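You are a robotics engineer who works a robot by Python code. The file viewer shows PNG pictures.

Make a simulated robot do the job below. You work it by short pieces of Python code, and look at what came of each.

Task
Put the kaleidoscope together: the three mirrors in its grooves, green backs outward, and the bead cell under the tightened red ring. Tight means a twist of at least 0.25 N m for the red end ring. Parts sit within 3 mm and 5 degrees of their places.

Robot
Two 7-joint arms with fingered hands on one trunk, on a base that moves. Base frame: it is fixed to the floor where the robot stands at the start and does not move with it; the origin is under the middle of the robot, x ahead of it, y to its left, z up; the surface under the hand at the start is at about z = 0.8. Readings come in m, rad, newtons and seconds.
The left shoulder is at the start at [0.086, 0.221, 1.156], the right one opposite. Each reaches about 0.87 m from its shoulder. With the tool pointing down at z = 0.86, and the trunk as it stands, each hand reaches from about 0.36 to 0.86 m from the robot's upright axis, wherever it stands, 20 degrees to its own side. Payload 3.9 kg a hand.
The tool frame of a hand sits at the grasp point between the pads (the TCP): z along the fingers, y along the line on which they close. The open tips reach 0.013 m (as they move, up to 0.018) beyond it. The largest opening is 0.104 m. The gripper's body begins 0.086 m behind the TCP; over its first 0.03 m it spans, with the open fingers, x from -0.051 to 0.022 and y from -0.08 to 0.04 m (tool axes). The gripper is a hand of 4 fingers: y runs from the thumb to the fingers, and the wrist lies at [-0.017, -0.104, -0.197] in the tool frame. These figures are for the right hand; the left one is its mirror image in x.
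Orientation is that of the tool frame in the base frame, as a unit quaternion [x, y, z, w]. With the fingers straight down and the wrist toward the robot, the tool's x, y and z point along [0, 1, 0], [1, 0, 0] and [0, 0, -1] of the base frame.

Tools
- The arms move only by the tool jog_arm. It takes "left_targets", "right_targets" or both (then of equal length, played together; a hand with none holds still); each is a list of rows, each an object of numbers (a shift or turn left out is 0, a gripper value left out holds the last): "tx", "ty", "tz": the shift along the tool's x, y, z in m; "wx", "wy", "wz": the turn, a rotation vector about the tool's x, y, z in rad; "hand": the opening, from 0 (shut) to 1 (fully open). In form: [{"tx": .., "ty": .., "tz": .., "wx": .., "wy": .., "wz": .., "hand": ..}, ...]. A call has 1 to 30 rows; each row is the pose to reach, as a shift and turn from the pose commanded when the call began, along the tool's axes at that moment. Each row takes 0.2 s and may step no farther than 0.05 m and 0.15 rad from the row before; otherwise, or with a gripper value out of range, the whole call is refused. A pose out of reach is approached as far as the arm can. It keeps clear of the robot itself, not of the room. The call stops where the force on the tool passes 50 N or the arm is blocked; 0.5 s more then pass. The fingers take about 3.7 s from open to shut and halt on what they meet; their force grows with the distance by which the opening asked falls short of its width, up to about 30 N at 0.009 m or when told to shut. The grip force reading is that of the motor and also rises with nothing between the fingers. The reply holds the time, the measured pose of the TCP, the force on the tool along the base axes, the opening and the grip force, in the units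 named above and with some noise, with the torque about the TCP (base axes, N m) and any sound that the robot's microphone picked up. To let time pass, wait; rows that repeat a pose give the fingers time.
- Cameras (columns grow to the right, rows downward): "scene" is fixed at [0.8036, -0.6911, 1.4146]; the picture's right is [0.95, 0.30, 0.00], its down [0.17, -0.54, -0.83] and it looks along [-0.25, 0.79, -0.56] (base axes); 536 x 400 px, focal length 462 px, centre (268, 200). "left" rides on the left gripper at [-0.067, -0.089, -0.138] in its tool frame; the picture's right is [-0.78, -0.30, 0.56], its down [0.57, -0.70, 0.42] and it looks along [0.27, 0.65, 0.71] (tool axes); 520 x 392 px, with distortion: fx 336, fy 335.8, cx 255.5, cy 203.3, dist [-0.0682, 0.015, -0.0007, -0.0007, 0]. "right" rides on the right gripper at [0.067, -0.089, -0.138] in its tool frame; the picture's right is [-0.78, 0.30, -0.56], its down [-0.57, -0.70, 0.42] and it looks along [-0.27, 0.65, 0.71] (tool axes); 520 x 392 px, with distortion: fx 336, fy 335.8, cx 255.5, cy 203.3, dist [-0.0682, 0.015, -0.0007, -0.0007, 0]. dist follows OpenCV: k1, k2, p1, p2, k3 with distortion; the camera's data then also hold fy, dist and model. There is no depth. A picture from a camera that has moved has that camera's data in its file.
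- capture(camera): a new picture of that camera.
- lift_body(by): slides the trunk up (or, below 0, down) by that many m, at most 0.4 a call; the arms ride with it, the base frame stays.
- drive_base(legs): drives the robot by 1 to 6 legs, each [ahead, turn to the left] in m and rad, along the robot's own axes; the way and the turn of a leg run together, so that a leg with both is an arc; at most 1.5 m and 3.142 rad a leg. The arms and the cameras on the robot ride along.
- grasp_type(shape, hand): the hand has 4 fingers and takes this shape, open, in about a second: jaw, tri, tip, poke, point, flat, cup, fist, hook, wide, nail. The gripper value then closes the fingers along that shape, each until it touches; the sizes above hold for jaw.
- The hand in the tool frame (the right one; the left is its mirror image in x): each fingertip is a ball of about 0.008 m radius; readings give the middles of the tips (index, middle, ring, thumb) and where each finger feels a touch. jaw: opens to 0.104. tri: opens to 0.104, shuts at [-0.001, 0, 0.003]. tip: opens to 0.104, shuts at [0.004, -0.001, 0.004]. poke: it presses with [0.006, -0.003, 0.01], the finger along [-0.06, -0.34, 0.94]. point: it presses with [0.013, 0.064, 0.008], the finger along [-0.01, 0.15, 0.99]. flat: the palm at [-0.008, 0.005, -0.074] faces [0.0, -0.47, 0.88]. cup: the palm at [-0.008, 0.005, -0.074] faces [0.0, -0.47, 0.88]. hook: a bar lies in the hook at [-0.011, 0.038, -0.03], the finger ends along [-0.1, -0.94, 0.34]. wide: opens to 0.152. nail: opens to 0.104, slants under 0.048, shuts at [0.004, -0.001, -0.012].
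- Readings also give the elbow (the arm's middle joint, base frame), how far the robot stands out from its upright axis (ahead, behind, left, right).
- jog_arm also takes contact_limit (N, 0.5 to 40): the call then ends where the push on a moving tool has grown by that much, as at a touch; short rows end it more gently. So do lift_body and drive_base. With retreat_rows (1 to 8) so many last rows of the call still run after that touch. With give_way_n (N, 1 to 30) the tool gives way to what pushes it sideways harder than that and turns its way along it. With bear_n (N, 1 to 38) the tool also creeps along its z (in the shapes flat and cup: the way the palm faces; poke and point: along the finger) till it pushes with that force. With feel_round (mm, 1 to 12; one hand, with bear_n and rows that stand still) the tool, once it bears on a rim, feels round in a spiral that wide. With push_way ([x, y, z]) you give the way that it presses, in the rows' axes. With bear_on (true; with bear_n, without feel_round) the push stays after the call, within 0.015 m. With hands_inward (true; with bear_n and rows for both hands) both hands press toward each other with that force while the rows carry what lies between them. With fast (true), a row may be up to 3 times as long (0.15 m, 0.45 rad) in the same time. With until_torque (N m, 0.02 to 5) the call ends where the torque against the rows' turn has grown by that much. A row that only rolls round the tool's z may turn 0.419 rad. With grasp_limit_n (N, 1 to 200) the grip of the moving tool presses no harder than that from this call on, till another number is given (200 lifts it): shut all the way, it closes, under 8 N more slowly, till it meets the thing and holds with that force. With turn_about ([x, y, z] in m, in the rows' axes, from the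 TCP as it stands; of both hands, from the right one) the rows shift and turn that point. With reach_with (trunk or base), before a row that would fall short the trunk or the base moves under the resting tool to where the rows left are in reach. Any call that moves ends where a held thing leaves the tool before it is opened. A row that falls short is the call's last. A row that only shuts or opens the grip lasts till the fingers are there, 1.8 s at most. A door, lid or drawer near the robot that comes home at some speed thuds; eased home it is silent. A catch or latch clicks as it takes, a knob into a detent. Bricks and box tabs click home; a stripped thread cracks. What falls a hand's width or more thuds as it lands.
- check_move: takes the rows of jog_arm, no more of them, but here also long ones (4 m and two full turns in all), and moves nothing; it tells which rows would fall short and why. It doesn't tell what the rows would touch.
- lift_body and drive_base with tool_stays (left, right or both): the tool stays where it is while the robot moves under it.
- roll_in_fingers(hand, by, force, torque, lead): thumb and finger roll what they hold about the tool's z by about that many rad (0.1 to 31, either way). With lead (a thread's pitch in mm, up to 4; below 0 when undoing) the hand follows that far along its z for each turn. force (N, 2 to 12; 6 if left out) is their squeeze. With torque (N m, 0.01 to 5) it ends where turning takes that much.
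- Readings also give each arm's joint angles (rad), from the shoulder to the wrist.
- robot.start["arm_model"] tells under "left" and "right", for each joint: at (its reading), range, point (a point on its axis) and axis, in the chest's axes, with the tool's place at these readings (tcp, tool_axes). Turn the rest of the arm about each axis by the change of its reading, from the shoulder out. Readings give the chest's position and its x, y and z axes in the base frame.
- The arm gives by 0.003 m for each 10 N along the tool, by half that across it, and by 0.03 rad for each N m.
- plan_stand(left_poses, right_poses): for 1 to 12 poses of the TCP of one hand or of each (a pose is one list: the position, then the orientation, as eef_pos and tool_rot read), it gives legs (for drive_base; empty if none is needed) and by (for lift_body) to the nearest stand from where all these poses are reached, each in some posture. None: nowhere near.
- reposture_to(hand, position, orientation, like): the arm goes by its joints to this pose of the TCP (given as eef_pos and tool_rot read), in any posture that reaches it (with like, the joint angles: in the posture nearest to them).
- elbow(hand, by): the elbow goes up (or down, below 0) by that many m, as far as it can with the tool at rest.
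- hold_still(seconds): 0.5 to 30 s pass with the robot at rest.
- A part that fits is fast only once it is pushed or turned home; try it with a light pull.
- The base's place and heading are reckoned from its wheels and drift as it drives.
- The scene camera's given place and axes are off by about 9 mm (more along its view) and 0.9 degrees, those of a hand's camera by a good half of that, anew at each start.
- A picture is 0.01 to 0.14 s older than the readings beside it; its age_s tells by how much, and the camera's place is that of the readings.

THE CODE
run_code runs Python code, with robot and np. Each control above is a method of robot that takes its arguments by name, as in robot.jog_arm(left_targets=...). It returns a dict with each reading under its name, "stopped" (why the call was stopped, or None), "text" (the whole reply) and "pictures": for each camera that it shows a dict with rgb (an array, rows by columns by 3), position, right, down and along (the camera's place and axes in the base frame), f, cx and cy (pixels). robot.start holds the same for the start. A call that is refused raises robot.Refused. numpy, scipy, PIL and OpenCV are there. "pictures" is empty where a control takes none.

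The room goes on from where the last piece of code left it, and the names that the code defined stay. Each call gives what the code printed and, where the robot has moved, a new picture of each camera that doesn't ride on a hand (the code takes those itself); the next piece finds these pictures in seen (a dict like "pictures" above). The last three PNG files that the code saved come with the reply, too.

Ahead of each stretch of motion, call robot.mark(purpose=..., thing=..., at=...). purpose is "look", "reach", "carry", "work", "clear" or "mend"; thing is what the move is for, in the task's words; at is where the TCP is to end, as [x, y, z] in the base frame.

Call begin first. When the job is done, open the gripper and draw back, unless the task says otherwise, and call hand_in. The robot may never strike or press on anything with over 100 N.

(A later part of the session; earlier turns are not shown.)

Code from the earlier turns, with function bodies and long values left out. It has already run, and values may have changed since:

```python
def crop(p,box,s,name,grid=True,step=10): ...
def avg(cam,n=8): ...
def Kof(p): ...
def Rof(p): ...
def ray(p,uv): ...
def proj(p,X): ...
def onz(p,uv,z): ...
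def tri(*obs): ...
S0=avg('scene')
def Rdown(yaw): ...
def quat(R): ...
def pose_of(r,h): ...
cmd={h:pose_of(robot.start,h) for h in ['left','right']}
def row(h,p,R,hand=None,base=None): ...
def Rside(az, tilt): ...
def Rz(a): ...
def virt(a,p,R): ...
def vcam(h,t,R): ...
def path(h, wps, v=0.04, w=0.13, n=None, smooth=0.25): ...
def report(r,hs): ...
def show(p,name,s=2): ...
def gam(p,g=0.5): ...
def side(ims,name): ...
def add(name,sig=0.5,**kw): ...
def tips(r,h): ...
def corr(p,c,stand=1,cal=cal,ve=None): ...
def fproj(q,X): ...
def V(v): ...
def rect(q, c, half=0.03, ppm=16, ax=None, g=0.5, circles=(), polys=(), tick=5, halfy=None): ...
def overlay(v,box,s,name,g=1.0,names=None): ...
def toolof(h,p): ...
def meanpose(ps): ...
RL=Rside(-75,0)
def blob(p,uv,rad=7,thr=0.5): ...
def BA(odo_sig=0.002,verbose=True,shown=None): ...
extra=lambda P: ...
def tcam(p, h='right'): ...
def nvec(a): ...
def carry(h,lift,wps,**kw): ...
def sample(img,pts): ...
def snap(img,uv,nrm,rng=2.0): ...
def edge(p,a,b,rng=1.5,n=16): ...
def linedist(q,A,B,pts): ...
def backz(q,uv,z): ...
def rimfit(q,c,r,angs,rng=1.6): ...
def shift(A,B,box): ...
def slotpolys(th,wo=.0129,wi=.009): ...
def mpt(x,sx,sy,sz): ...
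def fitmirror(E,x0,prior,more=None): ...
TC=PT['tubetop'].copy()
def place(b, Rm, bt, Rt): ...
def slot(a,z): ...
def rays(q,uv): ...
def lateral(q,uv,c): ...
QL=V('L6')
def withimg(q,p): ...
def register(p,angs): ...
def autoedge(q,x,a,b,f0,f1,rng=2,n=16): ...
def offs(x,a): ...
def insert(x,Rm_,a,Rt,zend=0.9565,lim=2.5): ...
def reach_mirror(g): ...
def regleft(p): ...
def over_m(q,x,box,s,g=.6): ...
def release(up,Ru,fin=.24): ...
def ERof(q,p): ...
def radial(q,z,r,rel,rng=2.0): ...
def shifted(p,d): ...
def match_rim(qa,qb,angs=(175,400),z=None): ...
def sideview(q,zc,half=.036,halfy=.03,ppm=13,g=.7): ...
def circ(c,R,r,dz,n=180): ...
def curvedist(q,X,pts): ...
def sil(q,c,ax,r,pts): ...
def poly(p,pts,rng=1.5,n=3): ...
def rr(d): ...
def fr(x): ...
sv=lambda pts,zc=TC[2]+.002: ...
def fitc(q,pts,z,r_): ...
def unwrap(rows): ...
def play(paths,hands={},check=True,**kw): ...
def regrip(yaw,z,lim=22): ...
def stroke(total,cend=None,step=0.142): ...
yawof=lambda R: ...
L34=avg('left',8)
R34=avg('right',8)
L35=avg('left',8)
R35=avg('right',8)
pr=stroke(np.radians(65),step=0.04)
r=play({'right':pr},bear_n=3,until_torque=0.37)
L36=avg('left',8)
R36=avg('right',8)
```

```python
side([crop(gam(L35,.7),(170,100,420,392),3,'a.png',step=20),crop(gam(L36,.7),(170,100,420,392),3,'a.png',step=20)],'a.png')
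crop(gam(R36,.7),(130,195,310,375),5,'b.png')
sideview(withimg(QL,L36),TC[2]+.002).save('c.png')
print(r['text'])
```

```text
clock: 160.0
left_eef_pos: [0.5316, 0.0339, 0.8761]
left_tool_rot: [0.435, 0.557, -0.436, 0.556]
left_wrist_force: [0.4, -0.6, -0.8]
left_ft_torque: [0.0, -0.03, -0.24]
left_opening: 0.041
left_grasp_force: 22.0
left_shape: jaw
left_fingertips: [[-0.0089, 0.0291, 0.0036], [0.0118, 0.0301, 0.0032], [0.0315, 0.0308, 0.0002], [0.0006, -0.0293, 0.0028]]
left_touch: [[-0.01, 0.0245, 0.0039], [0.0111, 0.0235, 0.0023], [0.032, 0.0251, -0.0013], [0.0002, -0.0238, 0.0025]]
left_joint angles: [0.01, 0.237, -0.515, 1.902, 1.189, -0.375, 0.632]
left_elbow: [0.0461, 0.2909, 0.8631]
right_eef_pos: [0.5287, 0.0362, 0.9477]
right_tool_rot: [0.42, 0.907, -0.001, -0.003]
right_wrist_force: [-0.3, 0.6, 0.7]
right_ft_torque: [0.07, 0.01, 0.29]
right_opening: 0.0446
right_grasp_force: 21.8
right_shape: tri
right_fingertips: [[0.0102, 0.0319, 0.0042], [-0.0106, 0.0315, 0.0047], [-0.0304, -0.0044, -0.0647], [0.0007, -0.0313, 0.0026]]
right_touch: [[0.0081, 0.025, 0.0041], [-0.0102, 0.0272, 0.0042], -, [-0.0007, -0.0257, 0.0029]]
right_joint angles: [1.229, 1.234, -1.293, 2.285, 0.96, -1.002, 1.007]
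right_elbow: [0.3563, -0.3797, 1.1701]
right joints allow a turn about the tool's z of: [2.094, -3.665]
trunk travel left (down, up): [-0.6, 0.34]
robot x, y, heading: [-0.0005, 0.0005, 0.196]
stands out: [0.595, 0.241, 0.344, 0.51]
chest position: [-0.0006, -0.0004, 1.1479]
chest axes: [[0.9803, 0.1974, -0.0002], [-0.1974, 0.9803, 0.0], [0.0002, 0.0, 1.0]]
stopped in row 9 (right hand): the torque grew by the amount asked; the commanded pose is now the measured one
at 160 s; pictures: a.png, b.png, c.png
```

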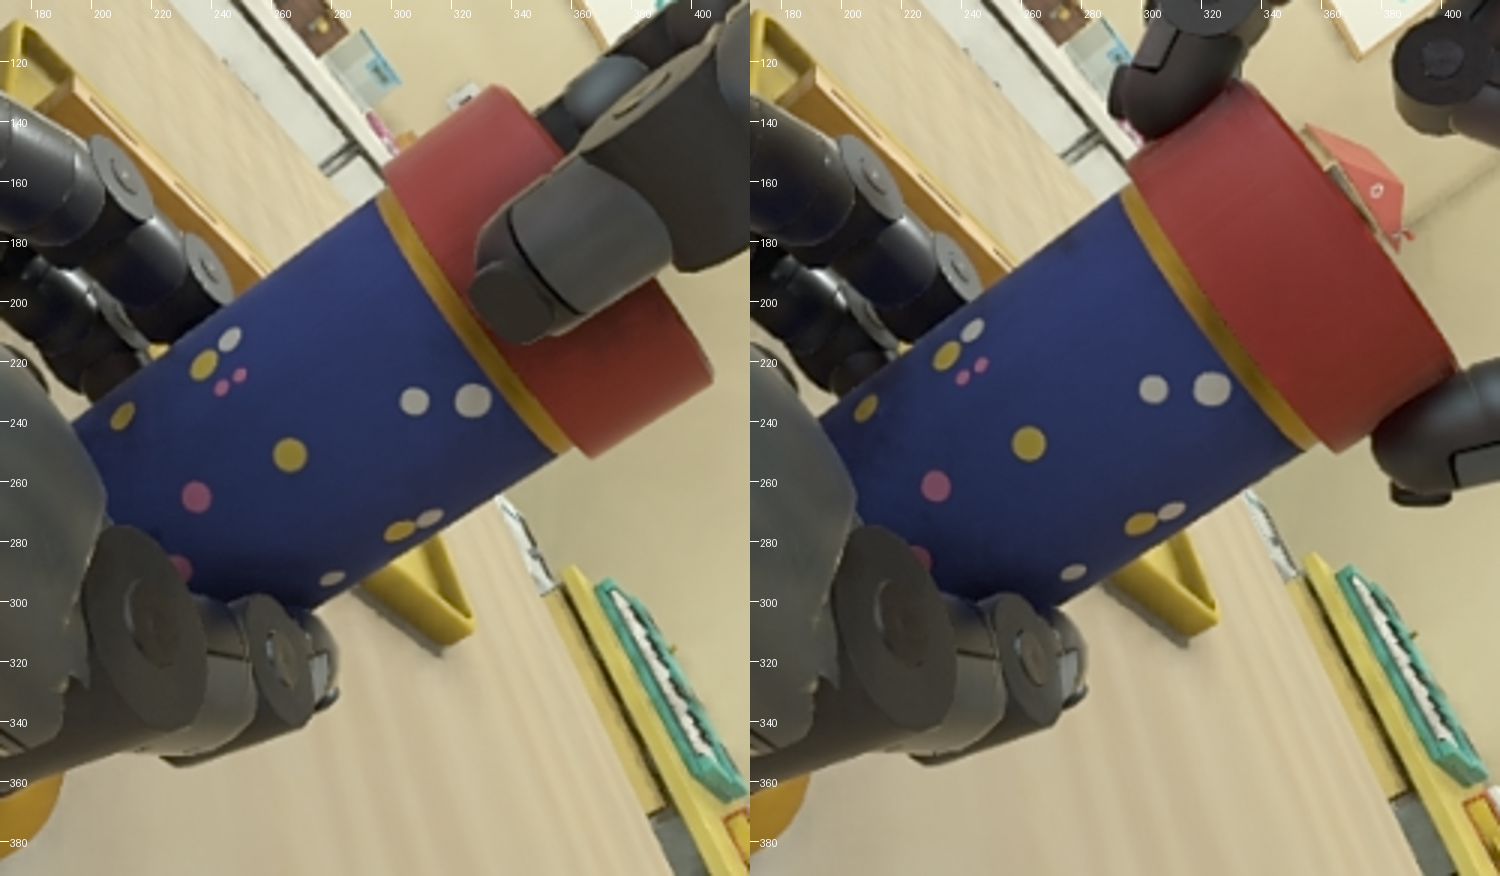

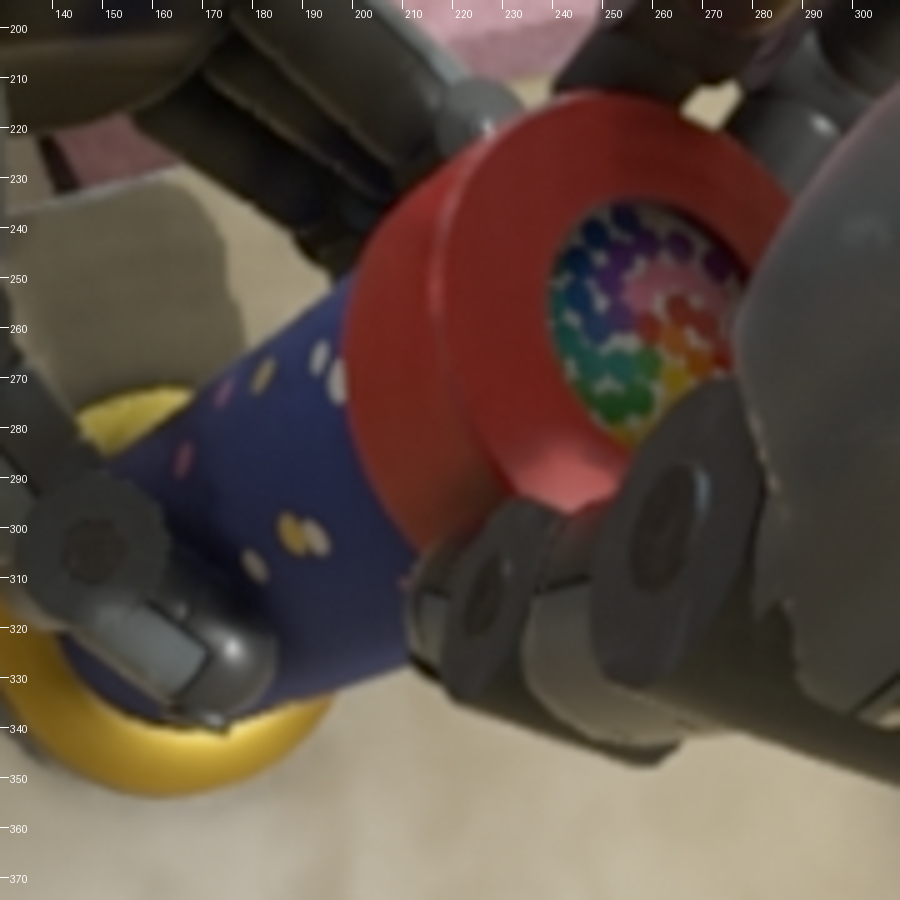

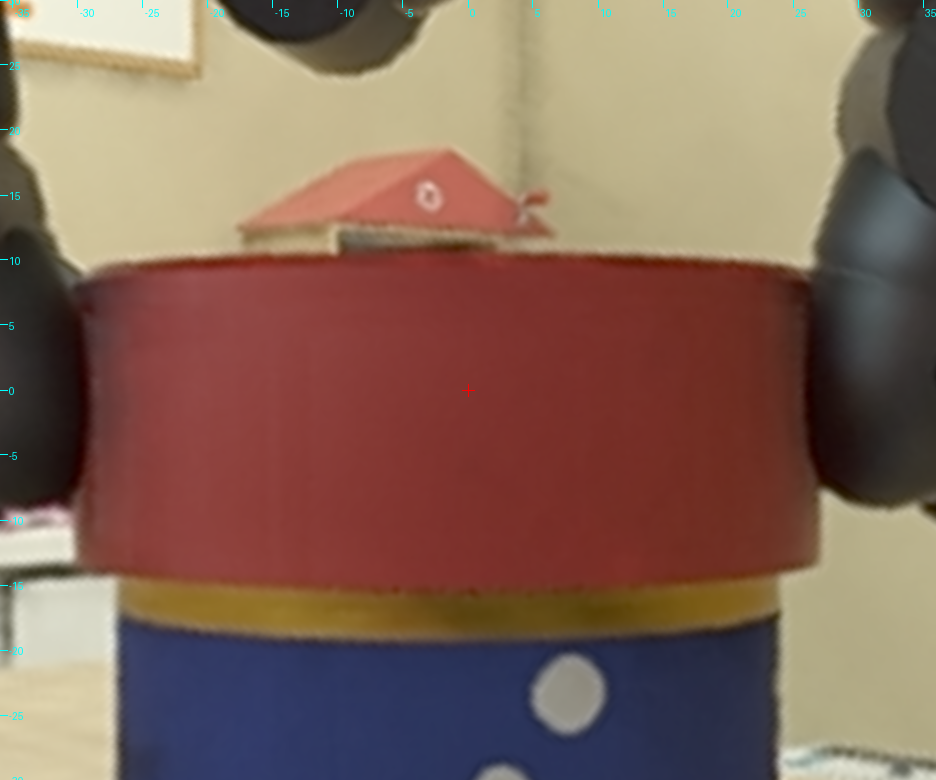

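```python
p,R=cmd['right']; pL,_=cmd['left']; zL=RL[:,2]
dR=[[0,0,0],[0,0,0],[0,0,.002],[0,0,.012],[0,0,.028],[0,-.003,.046],[0,-.01,.064],[0,-.02,.08],[0,-.032,.092],[0,-.042,.1],[0,-.048,.104],[0,-.05,.105]]
dL=[0,0,0,0,0,0,.002,.012,.035,.065,.088,.1]
pr=[(p+d,R) for d in dR]; pl=[(pL-zL*d+[0,0,d*.2],RL) for d in dL]
robot.mark(purpose='clear',thing='kaleidoscope',at=pr[-1][0].tolist())
r=play({'right':pr,'left':pl},hands={'right':[.58,.66,.72,.78,.84,.9,.95,1,1,1,1,1],'left':[0,0,.48,.55,.62,.7,.78,.85,.92,1,1,1]})
print(r['text'][-300:])
L37=avg('left',8);R37=avg('right',8);S37=avg('scene',8)
show(L37,'a.png');show(R37,'b.png');side([crop(S0,(200,160,420,400),3,'c.png',step=20),crop(S37,(200,160,420,400),3,'c.png',step=20)],'c.png')
```

```text
t 163.9 stopped: None
right pos [ 0.5286 -0.013   1.0527] err mm [-0.1  0.8  0. ] rot err deg [-0.05 -0.1  -0.46] F [0.4, 0.7, 0.1] T [0.03, 0.0, 0.0] open 0.1019 grip 0.0
left pos [0.5079 0.1312 0.8951] err mm [ 3.1 -1.9  0.1] rot err deg [ 0.05  0.06 -0.57] F [-0.1, 0.1, 0.8] T [0.02, -0.03, 0.0] open 0.103 grip 0.1
   left joints allow a turn about the tool's z of : [0.0, 0.0]
   right joints allow a turn about the tool's z of : [2.269, -3.665]
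turn about the tool's z of: [2.269, -3.665]
trunk travel left (down, up): [-0.6, 0.34]
robot x, y, heading: [-0.0004, 0.0005, 0.196]
stands out: [0.598, 0.241, 0.414, 0.534]
chest position: [-0.0006, -0.0004, 1.1479]
chest axes: [[0.9803, 0.1975, -0.0002], [-0.1975, 0.9803, 0.0], [0.0002, 0.0, 1.0]]
at 164 s; pictures: scene, a.png, b.png, c.png
```

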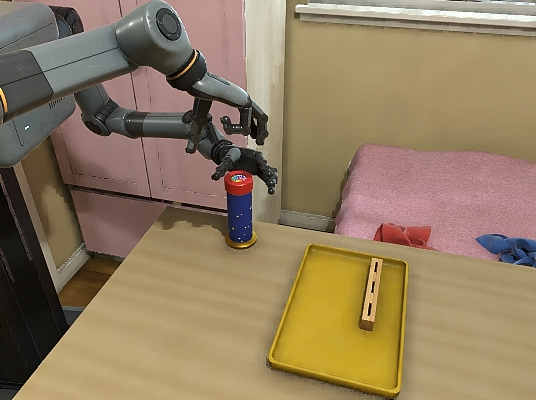

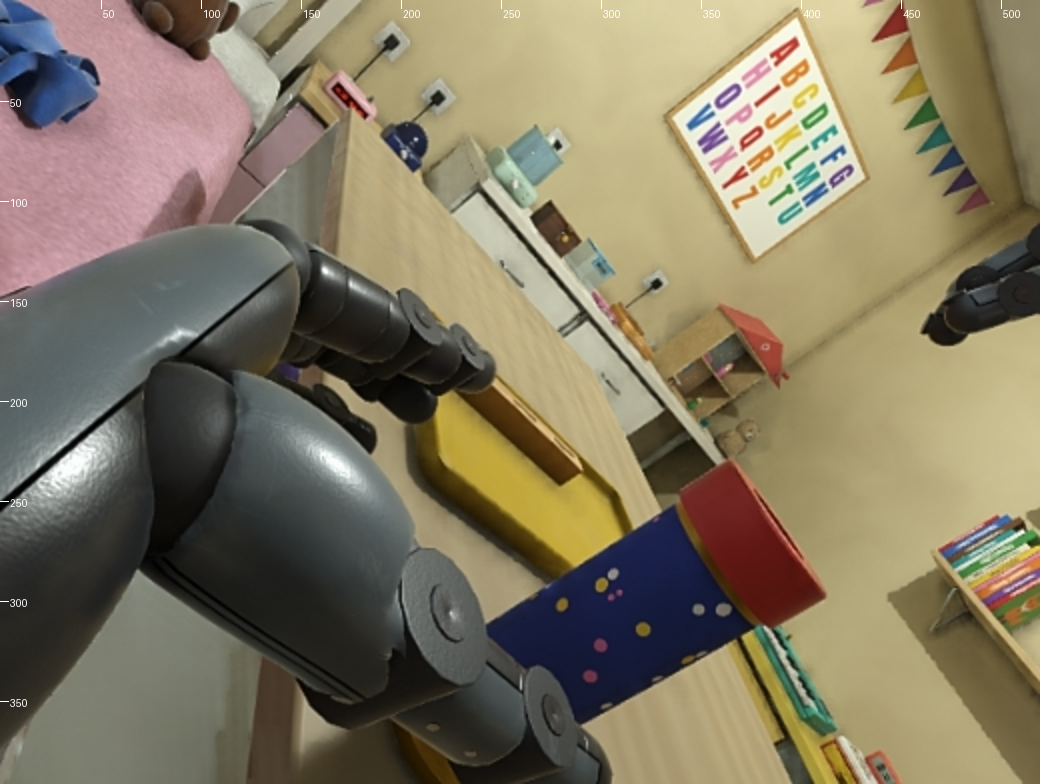

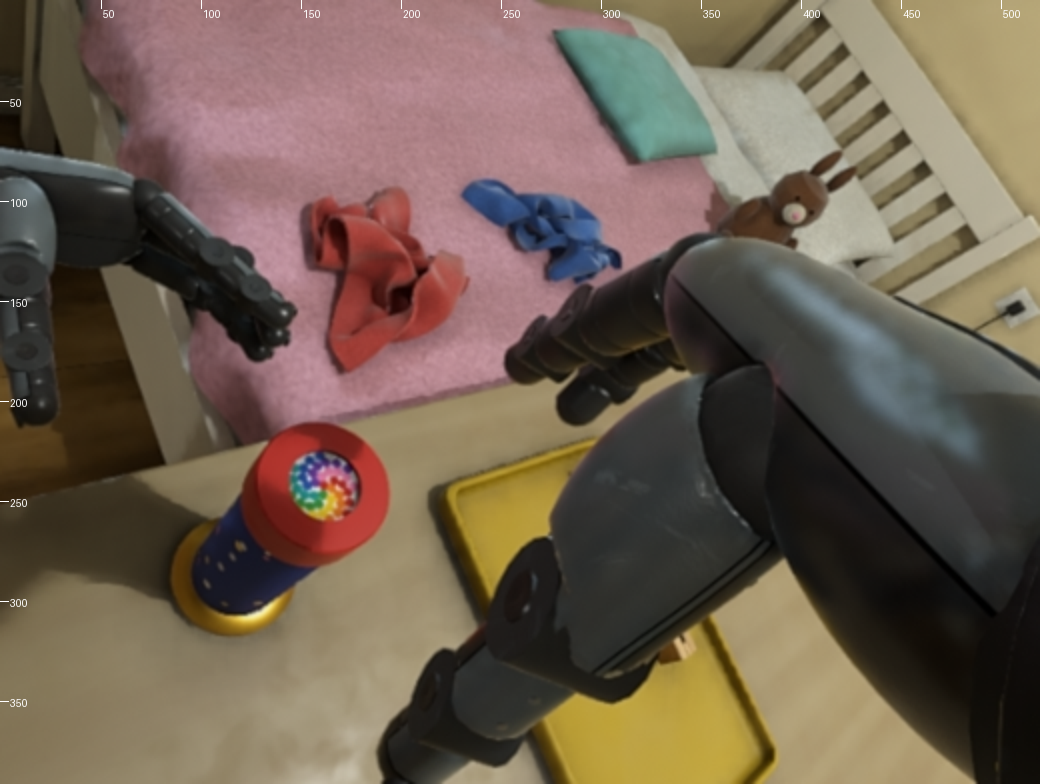

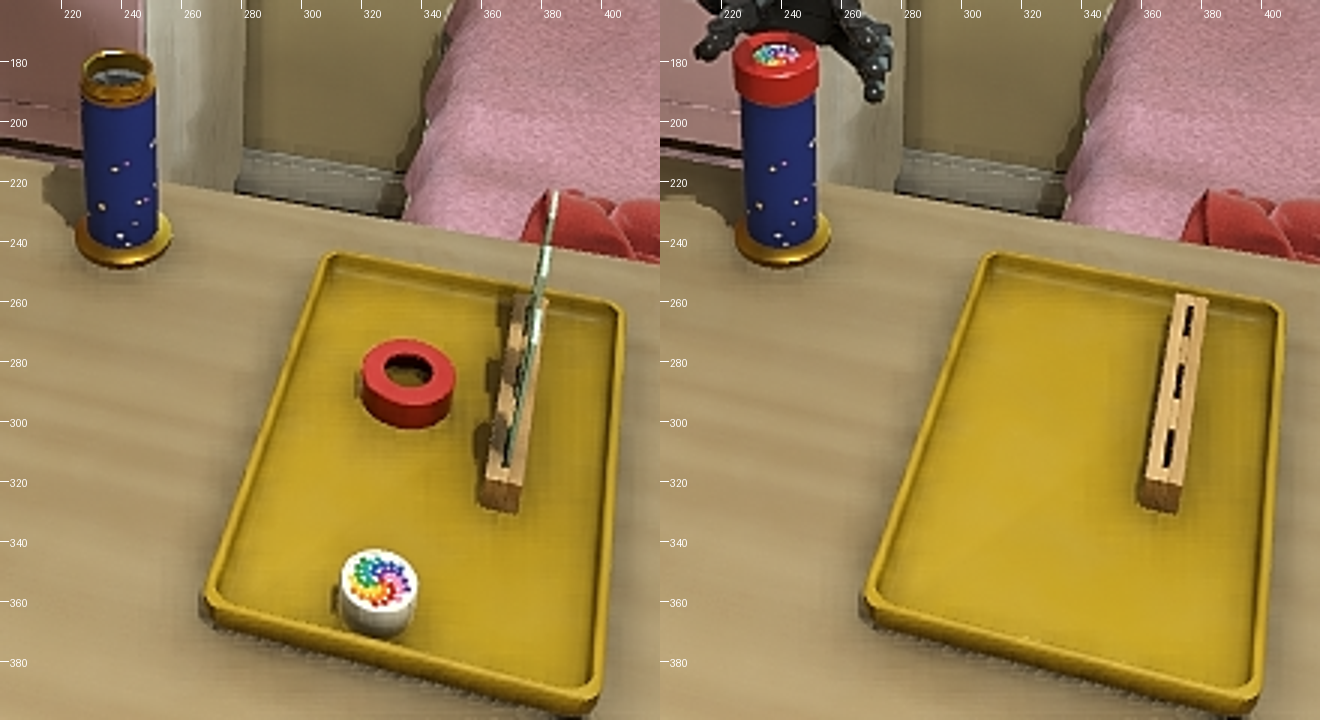

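Request:
hand_in()

```text
Handed in.
```

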